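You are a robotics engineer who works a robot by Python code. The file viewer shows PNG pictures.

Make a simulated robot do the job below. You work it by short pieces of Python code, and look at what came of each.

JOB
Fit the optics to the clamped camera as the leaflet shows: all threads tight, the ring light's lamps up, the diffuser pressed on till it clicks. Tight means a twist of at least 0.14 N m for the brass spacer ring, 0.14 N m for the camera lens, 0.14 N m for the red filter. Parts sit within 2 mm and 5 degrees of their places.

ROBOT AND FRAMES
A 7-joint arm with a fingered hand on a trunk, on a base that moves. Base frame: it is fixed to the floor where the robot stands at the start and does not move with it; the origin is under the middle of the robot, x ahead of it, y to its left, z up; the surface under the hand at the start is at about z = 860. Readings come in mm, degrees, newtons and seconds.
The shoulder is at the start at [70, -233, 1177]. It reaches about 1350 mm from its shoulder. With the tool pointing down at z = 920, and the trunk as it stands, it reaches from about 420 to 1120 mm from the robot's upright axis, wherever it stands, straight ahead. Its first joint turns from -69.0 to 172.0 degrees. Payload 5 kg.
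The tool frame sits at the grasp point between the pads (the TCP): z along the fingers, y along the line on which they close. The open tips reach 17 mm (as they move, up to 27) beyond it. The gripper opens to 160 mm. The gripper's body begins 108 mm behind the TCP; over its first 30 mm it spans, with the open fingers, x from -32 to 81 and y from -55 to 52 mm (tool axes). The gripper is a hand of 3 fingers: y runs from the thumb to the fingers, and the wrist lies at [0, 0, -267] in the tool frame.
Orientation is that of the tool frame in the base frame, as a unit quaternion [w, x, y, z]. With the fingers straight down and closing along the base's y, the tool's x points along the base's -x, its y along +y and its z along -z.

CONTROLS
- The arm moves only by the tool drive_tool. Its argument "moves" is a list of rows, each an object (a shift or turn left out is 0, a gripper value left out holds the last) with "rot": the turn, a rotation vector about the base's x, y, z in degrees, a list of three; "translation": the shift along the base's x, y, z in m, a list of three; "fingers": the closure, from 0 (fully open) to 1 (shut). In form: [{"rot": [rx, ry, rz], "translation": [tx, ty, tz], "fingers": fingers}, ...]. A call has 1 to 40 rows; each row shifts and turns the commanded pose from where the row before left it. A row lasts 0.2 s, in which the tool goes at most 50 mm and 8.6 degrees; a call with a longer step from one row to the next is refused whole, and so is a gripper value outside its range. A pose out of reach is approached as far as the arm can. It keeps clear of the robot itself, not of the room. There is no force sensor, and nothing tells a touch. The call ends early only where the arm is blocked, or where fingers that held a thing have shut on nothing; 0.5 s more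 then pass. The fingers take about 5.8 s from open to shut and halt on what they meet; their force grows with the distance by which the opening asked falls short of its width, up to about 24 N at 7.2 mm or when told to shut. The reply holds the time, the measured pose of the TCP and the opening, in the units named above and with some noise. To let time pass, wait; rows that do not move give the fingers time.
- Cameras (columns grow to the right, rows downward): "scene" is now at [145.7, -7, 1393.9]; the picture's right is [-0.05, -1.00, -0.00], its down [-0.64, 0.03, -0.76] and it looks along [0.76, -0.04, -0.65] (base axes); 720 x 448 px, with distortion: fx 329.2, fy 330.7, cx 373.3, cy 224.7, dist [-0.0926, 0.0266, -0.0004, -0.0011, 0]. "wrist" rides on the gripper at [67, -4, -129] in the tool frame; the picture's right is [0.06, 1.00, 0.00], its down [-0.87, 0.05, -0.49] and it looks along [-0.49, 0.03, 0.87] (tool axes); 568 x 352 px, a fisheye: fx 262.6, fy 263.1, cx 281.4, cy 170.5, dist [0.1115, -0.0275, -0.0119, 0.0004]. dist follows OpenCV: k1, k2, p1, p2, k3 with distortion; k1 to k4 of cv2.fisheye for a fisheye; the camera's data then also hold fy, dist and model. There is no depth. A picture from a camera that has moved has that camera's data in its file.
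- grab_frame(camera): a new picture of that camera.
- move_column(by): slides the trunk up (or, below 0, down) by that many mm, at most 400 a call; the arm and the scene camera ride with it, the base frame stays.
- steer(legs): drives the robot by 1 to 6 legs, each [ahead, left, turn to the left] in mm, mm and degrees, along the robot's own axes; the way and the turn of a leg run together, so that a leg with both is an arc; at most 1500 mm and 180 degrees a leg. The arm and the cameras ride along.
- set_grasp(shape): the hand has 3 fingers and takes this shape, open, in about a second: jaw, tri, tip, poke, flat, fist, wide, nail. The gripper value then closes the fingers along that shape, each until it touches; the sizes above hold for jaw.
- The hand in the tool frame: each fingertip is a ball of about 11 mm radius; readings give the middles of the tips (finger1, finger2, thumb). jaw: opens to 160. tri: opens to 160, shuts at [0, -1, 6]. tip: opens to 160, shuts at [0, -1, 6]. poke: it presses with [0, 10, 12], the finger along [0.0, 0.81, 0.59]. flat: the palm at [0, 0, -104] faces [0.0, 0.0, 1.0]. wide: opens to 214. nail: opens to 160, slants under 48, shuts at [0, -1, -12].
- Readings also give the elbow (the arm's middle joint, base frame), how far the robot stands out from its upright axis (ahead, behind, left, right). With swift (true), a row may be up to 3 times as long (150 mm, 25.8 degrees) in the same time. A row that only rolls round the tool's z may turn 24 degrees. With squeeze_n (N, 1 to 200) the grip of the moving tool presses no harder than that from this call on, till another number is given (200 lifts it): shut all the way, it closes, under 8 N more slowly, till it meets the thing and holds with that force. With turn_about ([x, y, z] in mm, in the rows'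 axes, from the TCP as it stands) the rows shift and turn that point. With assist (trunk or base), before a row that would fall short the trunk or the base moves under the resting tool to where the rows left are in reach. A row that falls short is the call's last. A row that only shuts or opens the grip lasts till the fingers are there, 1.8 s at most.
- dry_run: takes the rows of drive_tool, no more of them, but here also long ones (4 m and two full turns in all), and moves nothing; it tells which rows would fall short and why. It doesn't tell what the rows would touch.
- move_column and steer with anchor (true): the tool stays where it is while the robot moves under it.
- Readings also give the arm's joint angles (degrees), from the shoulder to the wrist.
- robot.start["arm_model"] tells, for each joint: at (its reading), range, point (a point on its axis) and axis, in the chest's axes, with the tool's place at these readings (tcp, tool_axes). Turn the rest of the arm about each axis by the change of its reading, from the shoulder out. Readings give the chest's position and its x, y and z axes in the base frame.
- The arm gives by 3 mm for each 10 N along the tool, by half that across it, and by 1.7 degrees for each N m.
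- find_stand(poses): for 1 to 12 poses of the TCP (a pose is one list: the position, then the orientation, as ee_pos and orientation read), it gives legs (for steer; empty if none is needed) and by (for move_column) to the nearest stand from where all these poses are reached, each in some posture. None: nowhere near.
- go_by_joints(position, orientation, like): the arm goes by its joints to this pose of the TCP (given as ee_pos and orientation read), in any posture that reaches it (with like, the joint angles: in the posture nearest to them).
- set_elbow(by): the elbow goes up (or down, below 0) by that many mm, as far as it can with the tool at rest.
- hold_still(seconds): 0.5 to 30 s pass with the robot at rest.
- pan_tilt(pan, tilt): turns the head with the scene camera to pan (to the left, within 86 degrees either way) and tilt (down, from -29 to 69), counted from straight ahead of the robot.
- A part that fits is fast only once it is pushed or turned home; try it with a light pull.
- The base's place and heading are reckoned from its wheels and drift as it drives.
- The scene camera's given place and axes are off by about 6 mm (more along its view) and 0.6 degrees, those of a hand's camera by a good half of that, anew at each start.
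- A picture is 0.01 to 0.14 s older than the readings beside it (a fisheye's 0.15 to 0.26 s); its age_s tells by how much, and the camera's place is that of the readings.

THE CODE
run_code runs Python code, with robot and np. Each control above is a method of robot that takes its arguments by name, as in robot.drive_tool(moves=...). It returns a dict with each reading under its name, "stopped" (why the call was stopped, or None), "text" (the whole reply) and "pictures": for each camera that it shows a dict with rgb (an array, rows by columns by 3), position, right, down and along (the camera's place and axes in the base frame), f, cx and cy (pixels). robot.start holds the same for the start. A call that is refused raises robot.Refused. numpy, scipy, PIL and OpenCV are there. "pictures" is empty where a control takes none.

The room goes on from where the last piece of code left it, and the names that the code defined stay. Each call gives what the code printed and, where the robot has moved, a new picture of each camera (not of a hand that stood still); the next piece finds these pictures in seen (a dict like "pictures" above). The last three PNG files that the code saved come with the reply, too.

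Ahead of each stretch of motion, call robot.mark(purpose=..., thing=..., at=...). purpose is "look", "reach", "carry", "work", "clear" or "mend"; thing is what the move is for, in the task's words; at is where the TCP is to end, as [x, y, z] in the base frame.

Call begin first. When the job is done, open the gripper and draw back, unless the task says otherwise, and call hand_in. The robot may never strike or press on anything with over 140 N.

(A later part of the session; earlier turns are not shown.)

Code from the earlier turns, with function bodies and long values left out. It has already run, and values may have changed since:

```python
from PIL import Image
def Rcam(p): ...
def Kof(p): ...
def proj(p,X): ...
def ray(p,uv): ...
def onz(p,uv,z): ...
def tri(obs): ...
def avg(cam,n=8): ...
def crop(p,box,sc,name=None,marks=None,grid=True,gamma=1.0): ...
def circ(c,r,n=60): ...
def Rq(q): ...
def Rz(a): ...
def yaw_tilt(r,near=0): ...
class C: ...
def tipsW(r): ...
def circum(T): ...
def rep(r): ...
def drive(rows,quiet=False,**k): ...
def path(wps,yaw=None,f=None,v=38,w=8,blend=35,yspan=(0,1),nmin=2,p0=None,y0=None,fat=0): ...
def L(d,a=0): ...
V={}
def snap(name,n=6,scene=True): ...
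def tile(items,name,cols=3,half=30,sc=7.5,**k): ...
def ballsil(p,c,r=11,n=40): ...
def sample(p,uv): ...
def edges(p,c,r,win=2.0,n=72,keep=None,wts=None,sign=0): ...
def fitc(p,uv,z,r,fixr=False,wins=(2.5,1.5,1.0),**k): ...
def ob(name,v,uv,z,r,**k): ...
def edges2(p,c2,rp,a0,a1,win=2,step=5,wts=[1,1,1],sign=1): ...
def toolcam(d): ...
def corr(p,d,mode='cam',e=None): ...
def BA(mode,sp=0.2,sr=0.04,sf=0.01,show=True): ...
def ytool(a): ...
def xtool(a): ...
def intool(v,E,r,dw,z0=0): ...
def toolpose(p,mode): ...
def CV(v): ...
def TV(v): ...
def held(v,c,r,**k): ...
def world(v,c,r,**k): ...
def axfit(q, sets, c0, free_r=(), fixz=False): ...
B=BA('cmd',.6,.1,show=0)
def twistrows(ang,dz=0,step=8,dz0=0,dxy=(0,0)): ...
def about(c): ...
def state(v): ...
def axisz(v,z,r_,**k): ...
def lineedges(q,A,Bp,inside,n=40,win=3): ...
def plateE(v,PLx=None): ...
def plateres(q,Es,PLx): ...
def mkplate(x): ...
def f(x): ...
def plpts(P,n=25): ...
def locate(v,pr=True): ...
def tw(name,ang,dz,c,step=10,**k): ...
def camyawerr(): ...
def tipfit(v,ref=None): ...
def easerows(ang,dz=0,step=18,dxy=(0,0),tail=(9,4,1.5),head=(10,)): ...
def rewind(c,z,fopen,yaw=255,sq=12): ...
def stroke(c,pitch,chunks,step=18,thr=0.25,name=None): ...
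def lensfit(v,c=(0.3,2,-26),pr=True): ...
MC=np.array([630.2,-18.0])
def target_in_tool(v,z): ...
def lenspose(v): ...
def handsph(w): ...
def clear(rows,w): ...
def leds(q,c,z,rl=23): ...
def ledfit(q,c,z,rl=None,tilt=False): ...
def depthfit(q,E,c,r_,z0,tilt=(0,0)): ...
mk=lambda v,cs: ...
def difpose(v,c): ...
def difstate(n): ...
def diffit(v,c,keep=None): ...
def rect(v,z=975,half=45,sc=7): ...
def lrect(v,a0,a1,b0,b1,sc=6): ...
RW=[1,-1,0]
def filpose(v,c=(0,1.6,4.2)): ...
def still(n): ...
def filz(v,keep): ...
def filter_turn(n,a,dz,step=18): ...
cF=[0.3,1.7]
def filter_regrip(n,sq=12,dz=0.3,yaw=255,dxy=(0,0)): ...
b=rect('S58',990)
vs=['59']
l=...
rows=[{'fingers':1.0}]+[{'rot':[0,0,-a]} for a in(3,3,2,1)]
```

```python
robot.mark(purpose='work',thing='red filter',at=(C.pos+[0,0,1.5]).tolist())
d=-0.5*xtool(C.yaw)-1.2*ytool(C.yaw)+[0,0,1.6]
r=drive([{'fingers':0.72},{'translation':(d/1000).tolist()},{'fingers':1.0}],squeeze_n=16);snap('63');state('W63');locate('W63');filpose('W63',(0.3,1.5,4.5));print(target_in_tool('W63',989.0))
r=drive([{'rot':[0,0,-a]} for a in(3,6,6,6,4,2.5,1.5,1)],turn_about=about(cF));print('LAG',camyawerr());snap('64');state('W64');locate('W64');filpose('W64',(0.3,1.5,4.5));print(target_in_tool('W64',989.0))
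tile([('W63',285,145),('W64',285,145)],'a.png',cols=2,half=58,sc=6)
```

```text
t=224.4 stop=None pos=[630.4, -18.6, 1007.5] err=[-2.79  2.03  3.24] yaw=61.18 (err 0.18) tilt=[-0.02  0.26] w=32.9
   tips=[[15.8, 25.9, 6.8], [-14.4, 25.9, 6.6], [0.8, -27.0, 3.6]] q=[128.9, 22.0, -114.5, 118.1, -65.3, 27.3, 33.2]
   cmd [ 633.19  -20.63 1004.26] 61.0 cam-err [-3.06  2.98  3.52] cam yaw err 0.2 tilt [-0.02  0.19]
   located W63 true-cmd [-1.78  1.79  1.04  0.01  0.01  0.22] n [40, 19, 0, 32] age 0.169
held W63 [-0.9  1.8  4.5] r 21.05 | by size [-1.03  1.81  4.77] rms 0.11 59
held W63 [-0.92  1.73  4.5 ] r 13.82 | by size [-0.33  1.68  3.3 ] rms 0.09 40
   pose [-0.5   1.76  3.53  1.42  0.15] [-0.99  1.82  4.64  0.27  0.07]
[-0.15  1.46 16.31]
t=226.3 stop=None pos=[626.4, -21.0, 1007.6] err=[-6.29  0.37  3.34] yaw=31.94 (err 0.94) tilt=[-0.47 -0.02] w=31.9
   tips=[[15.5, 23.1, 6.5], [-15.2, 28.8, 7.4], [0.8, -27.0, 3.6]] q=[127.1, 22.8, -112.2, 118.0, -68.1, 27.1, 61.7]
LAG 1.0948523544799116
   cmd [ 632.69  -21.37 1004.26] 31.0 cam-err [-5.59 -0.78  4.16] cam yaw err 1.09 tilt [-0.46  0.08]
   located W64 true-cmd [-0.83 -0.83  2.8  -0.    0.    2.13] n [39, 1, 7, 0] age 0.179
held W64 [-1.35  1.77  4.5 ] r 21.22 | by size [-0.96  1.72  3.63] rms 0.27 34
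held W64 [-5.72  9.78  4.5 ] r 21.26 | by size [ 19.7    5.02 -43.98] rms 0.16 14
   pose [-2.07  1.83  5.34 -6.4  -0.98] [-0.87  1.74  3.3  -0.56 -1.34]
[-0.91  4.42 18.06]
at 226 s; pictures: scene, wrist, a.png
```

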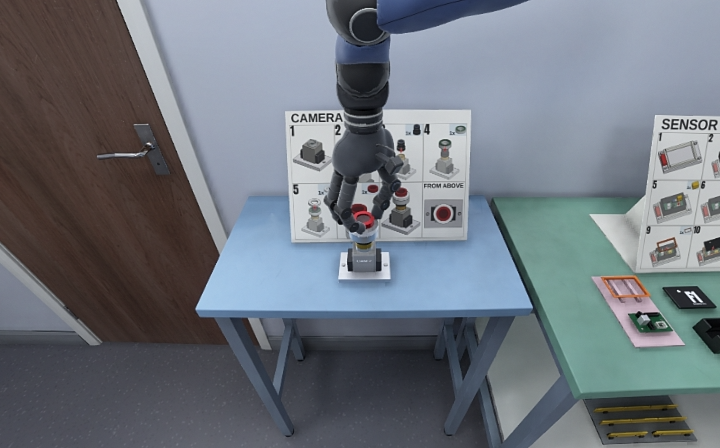

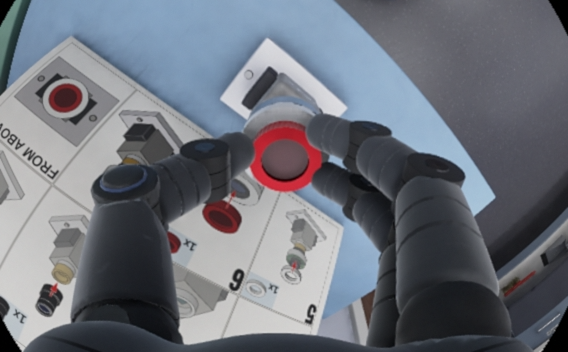

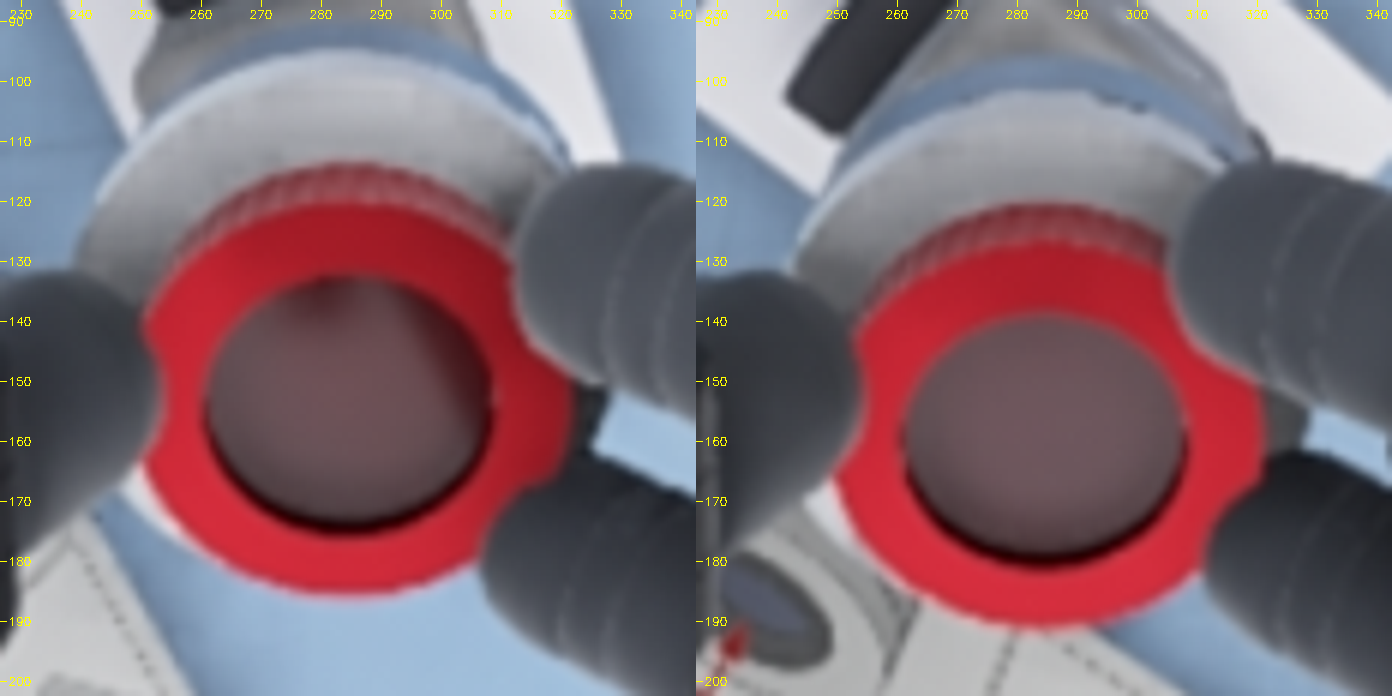

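```python
r=drive([{'rot':[0,0,-a]} for a in(2,2,1.2,0.8)],turn_about=about(cF));print('LAG',camyawerr());snap('65');state('W65')
for v in('W64','W65'): filpose(v,(-4.3,1.5,4.6))
tile([('W64',285,150),('W65',285,150)],'a.png',cols=2,half=58,sc=6)
```

```text
t=227.3 stop=None pos=[629.0, -18.7, 1007.2] err=[-3.54  2.78  2.94] yaw=25.65 (err 0.65) tilt=[-0.03  0.11] w=32.3
   tips=[[15.0, 25.1, 6.7], [-15.4, 26.4, 6.2], [0.8, -27.0, 3.6]] q=[127.1, 22.8, -112.0, 118.0, -68.2, 26.8, 68.0]
LAG 0.7599922501663627
   cmd [ 632.54  -21.48 1004.26] 25.0 cam-err [-3.47  1.1   4.33] cam yaw err 0.76 tilt [-0.11  0.02]
held W64 [-4.8   2.15  4.6 ] r 21.09 | by size [-4.86  2.14  4.7 ] rms 0.11 56
held W64 [-4.85  1.96  4.6 ] r 13.75 | by size [-4.51  1.94  3.96] rms 0.12 40
   pose [-4.67  2.09  4.25  0.6   0.42] [-5.2   2.05  5.32 -0.39  0.56]
held W65 [-2.47  2.11  4.6 ] r 21.05 | by size [-2.63  2.11  4.92] rms 0.13 56
held W65 [-2.53  1.94  4.6 ] r 13.77 | by size [-2.13  1.9   3.82] rms 0.11 40
   pose [-2.5   2.07  4.6   0.43  0.35] [-2.94  2.06  5.5  -0.45  0.48]
at 227 s; pictures: scene, wrist, a.png
```

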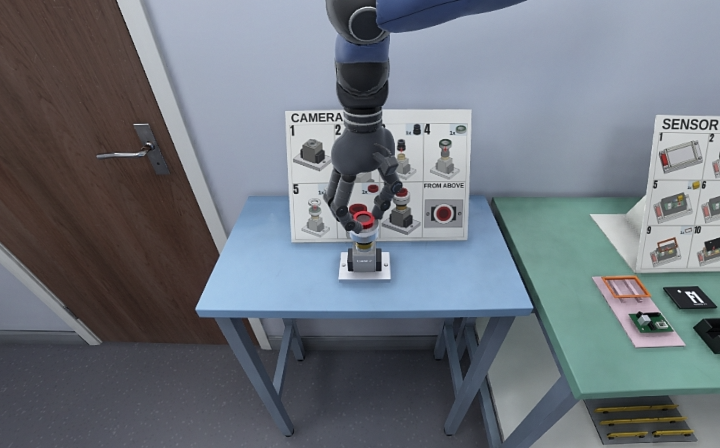

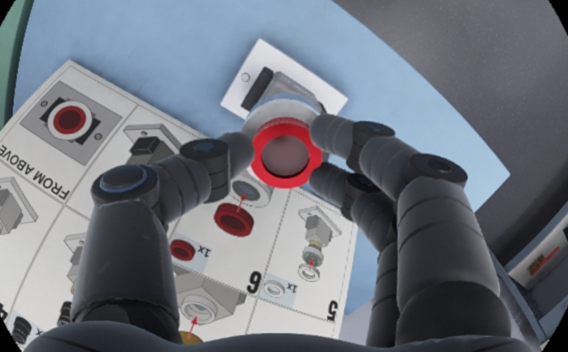

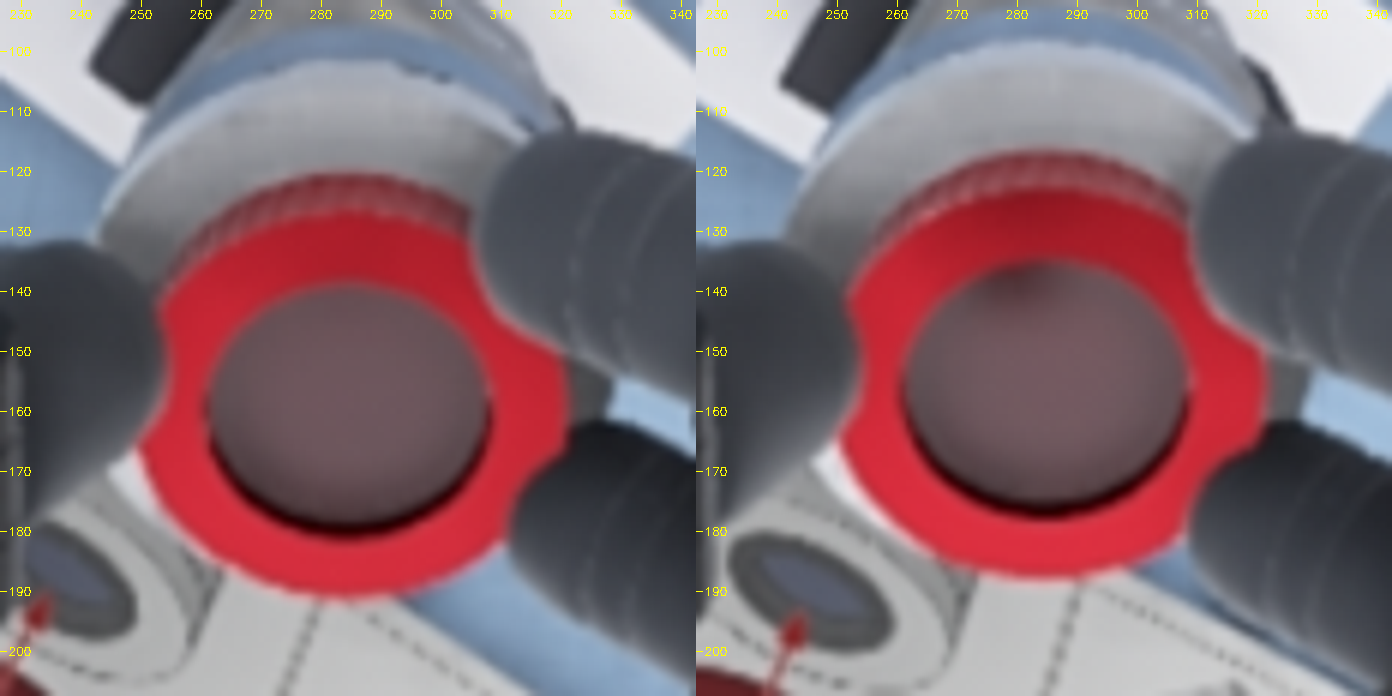

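```python
tg=np.array([610,-20,1120.])
robot.mark(purpose='clear',thing='red filter',at=tg.tolist())
rows=[{'fingers':0.62}]+path([C.pos+[0,0,50],tg],f=0.0,v=12,blend=30)+still(3)
print(clear(rows,160).min())
r=drive(rows);snap('66',10);state('W66');e=locate('W66')
q=V['W66']['q']
for nm,z,r_,k in(('filter',1001.2,21.1,dict(wts=RW,sign=-1)),('diffuser',989,29.05,dict(wts=[1,0,0],sign=-1))):
    F=fitc(q,proj(q,np.r_[MC,z])[0],z,r_,**k);print(nm,F['c'],round(F['r'],2),round(F['rms'],2))
filz('S66',[(10,170)])
crop(V['W66'],(200,20,370,150),7,'a.png')
b=rect('S66',965,62,7);Image.fromarray(b.astype(np.uint8)).save('b.png')
a,b=rect('S48',975),rect('S66',975);Image.fromarray(np.hstack([b,np.clip(128+2*(b-a),0,255)]).astype(np.uint8)).save('c.png')
print([ (k,proj(CV('S66'),B[2][k])[0]) for k in('lfBL','lfBR','lfTL')])
```

```text
87.0
t=231.6 stop=None pos=[606.5, -18.2, 1123.0] err=[-3.5  1.8  3. ] yaw=25.07 (err 0.07) tilt=[0.06 0.25] w=159.3
   tips=[[15.7, 90.3, 6.8], [-14.8, 90.4, 6.3], [0.0, -91.6, 5.1]] q=[137.9, 22.8, -111.3, 116.6, -68.8, 38.2, 67.6]
   cmd [ 610.  -20. 1120.] 25.0 cam-err [-2.15  1.42  3.76] cam yaw err 0.21 tilt [-0.04  0.18]
   located W66 true-cmd [-1.18  1.99  1.53  0.03  0.03  0.  ] n [40, 9, 40, 40] age 0.161
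filter [ 630.59  -17.85 1001.2 ] 20.95 0.1
diffuser [629.86 -18.2  989.  ] 29.59 0.22
axis height S66 [ 629.89  -17.99 1001.15] r 21.2 0.1
[('lfBL', array([291.5 , 242.59])), ('lfBR', array([467.03, 239.76])), ('lfTL', array([284.88, 110.88]))]
at 232 s; pictures: scene, wrist, a.png, b.png, c.png
```

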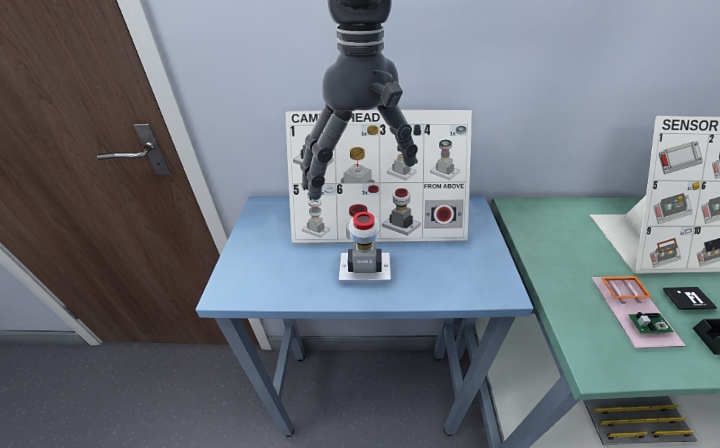

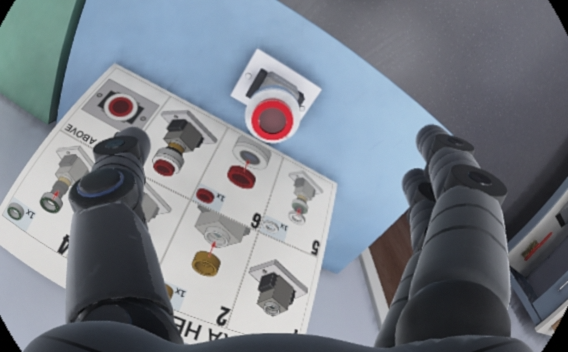

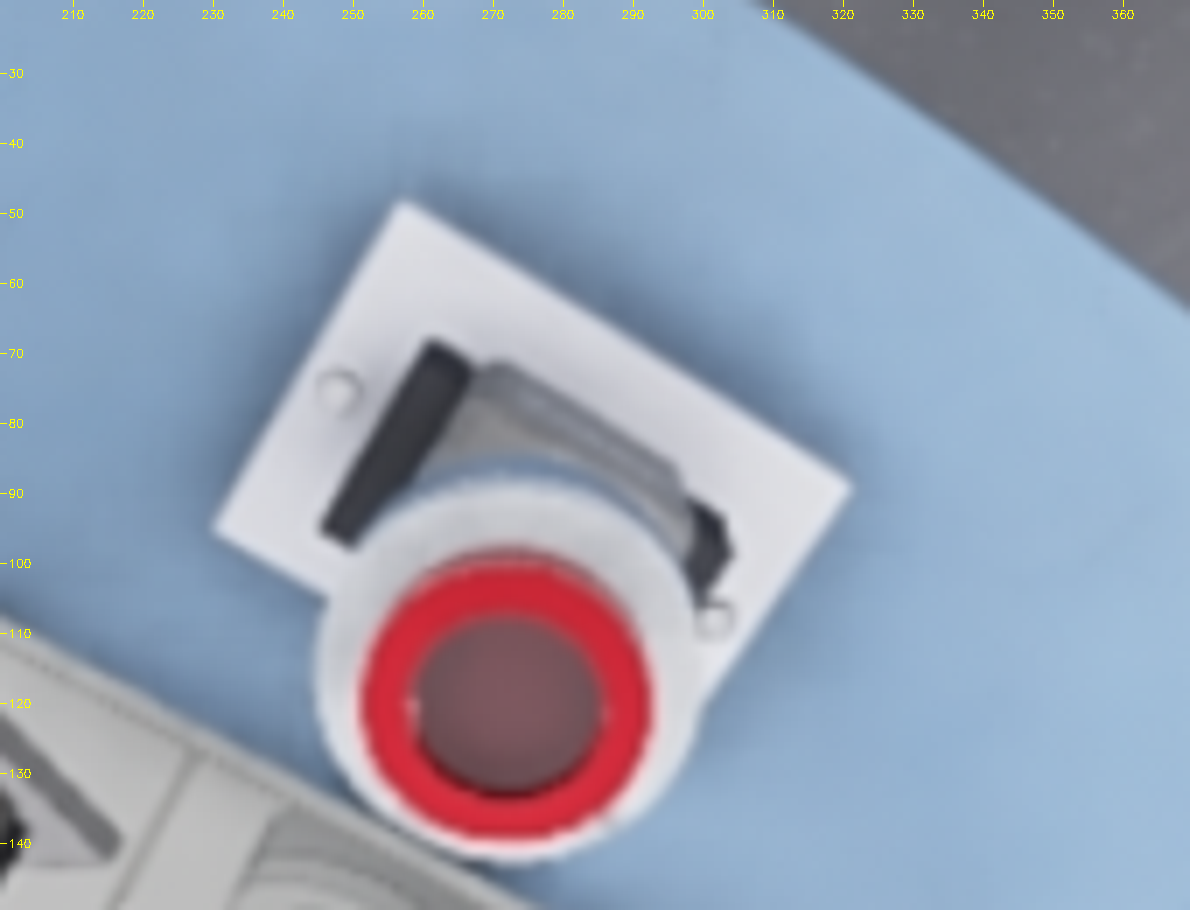

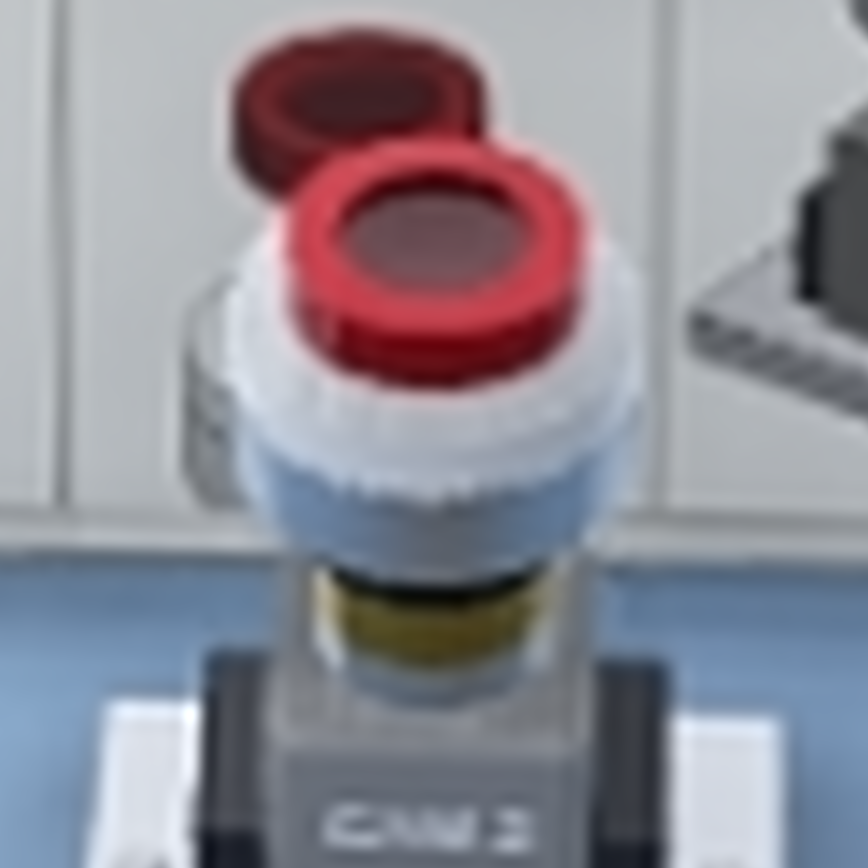

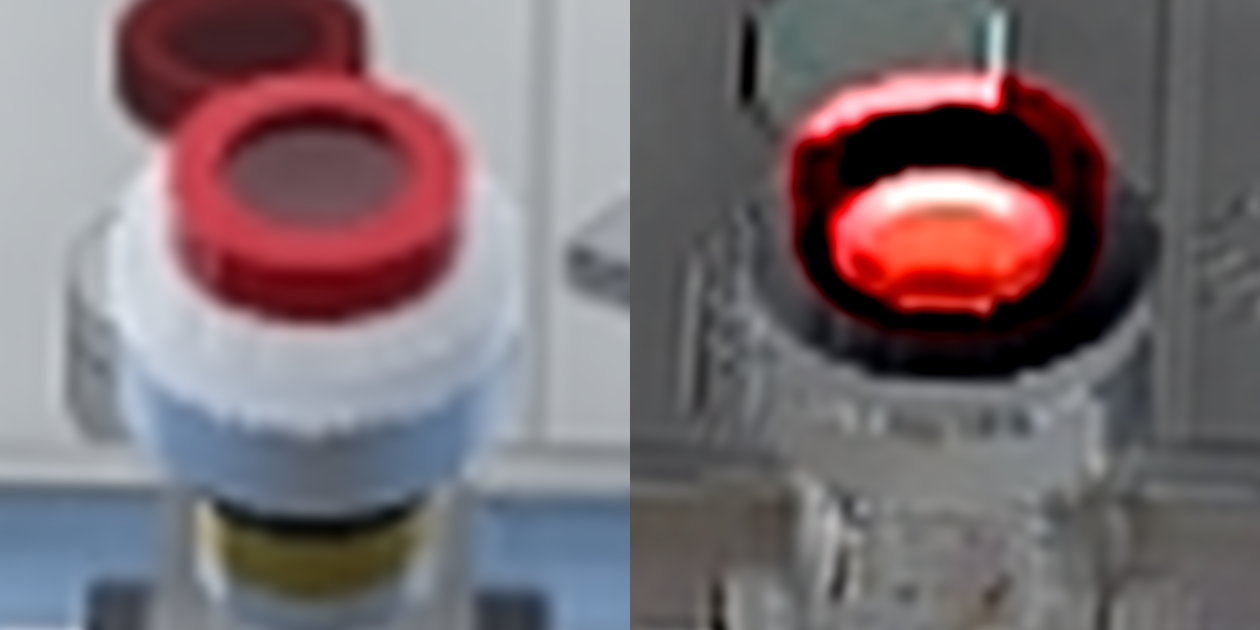

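Request:
hand_in()

```text
Handed in.
```

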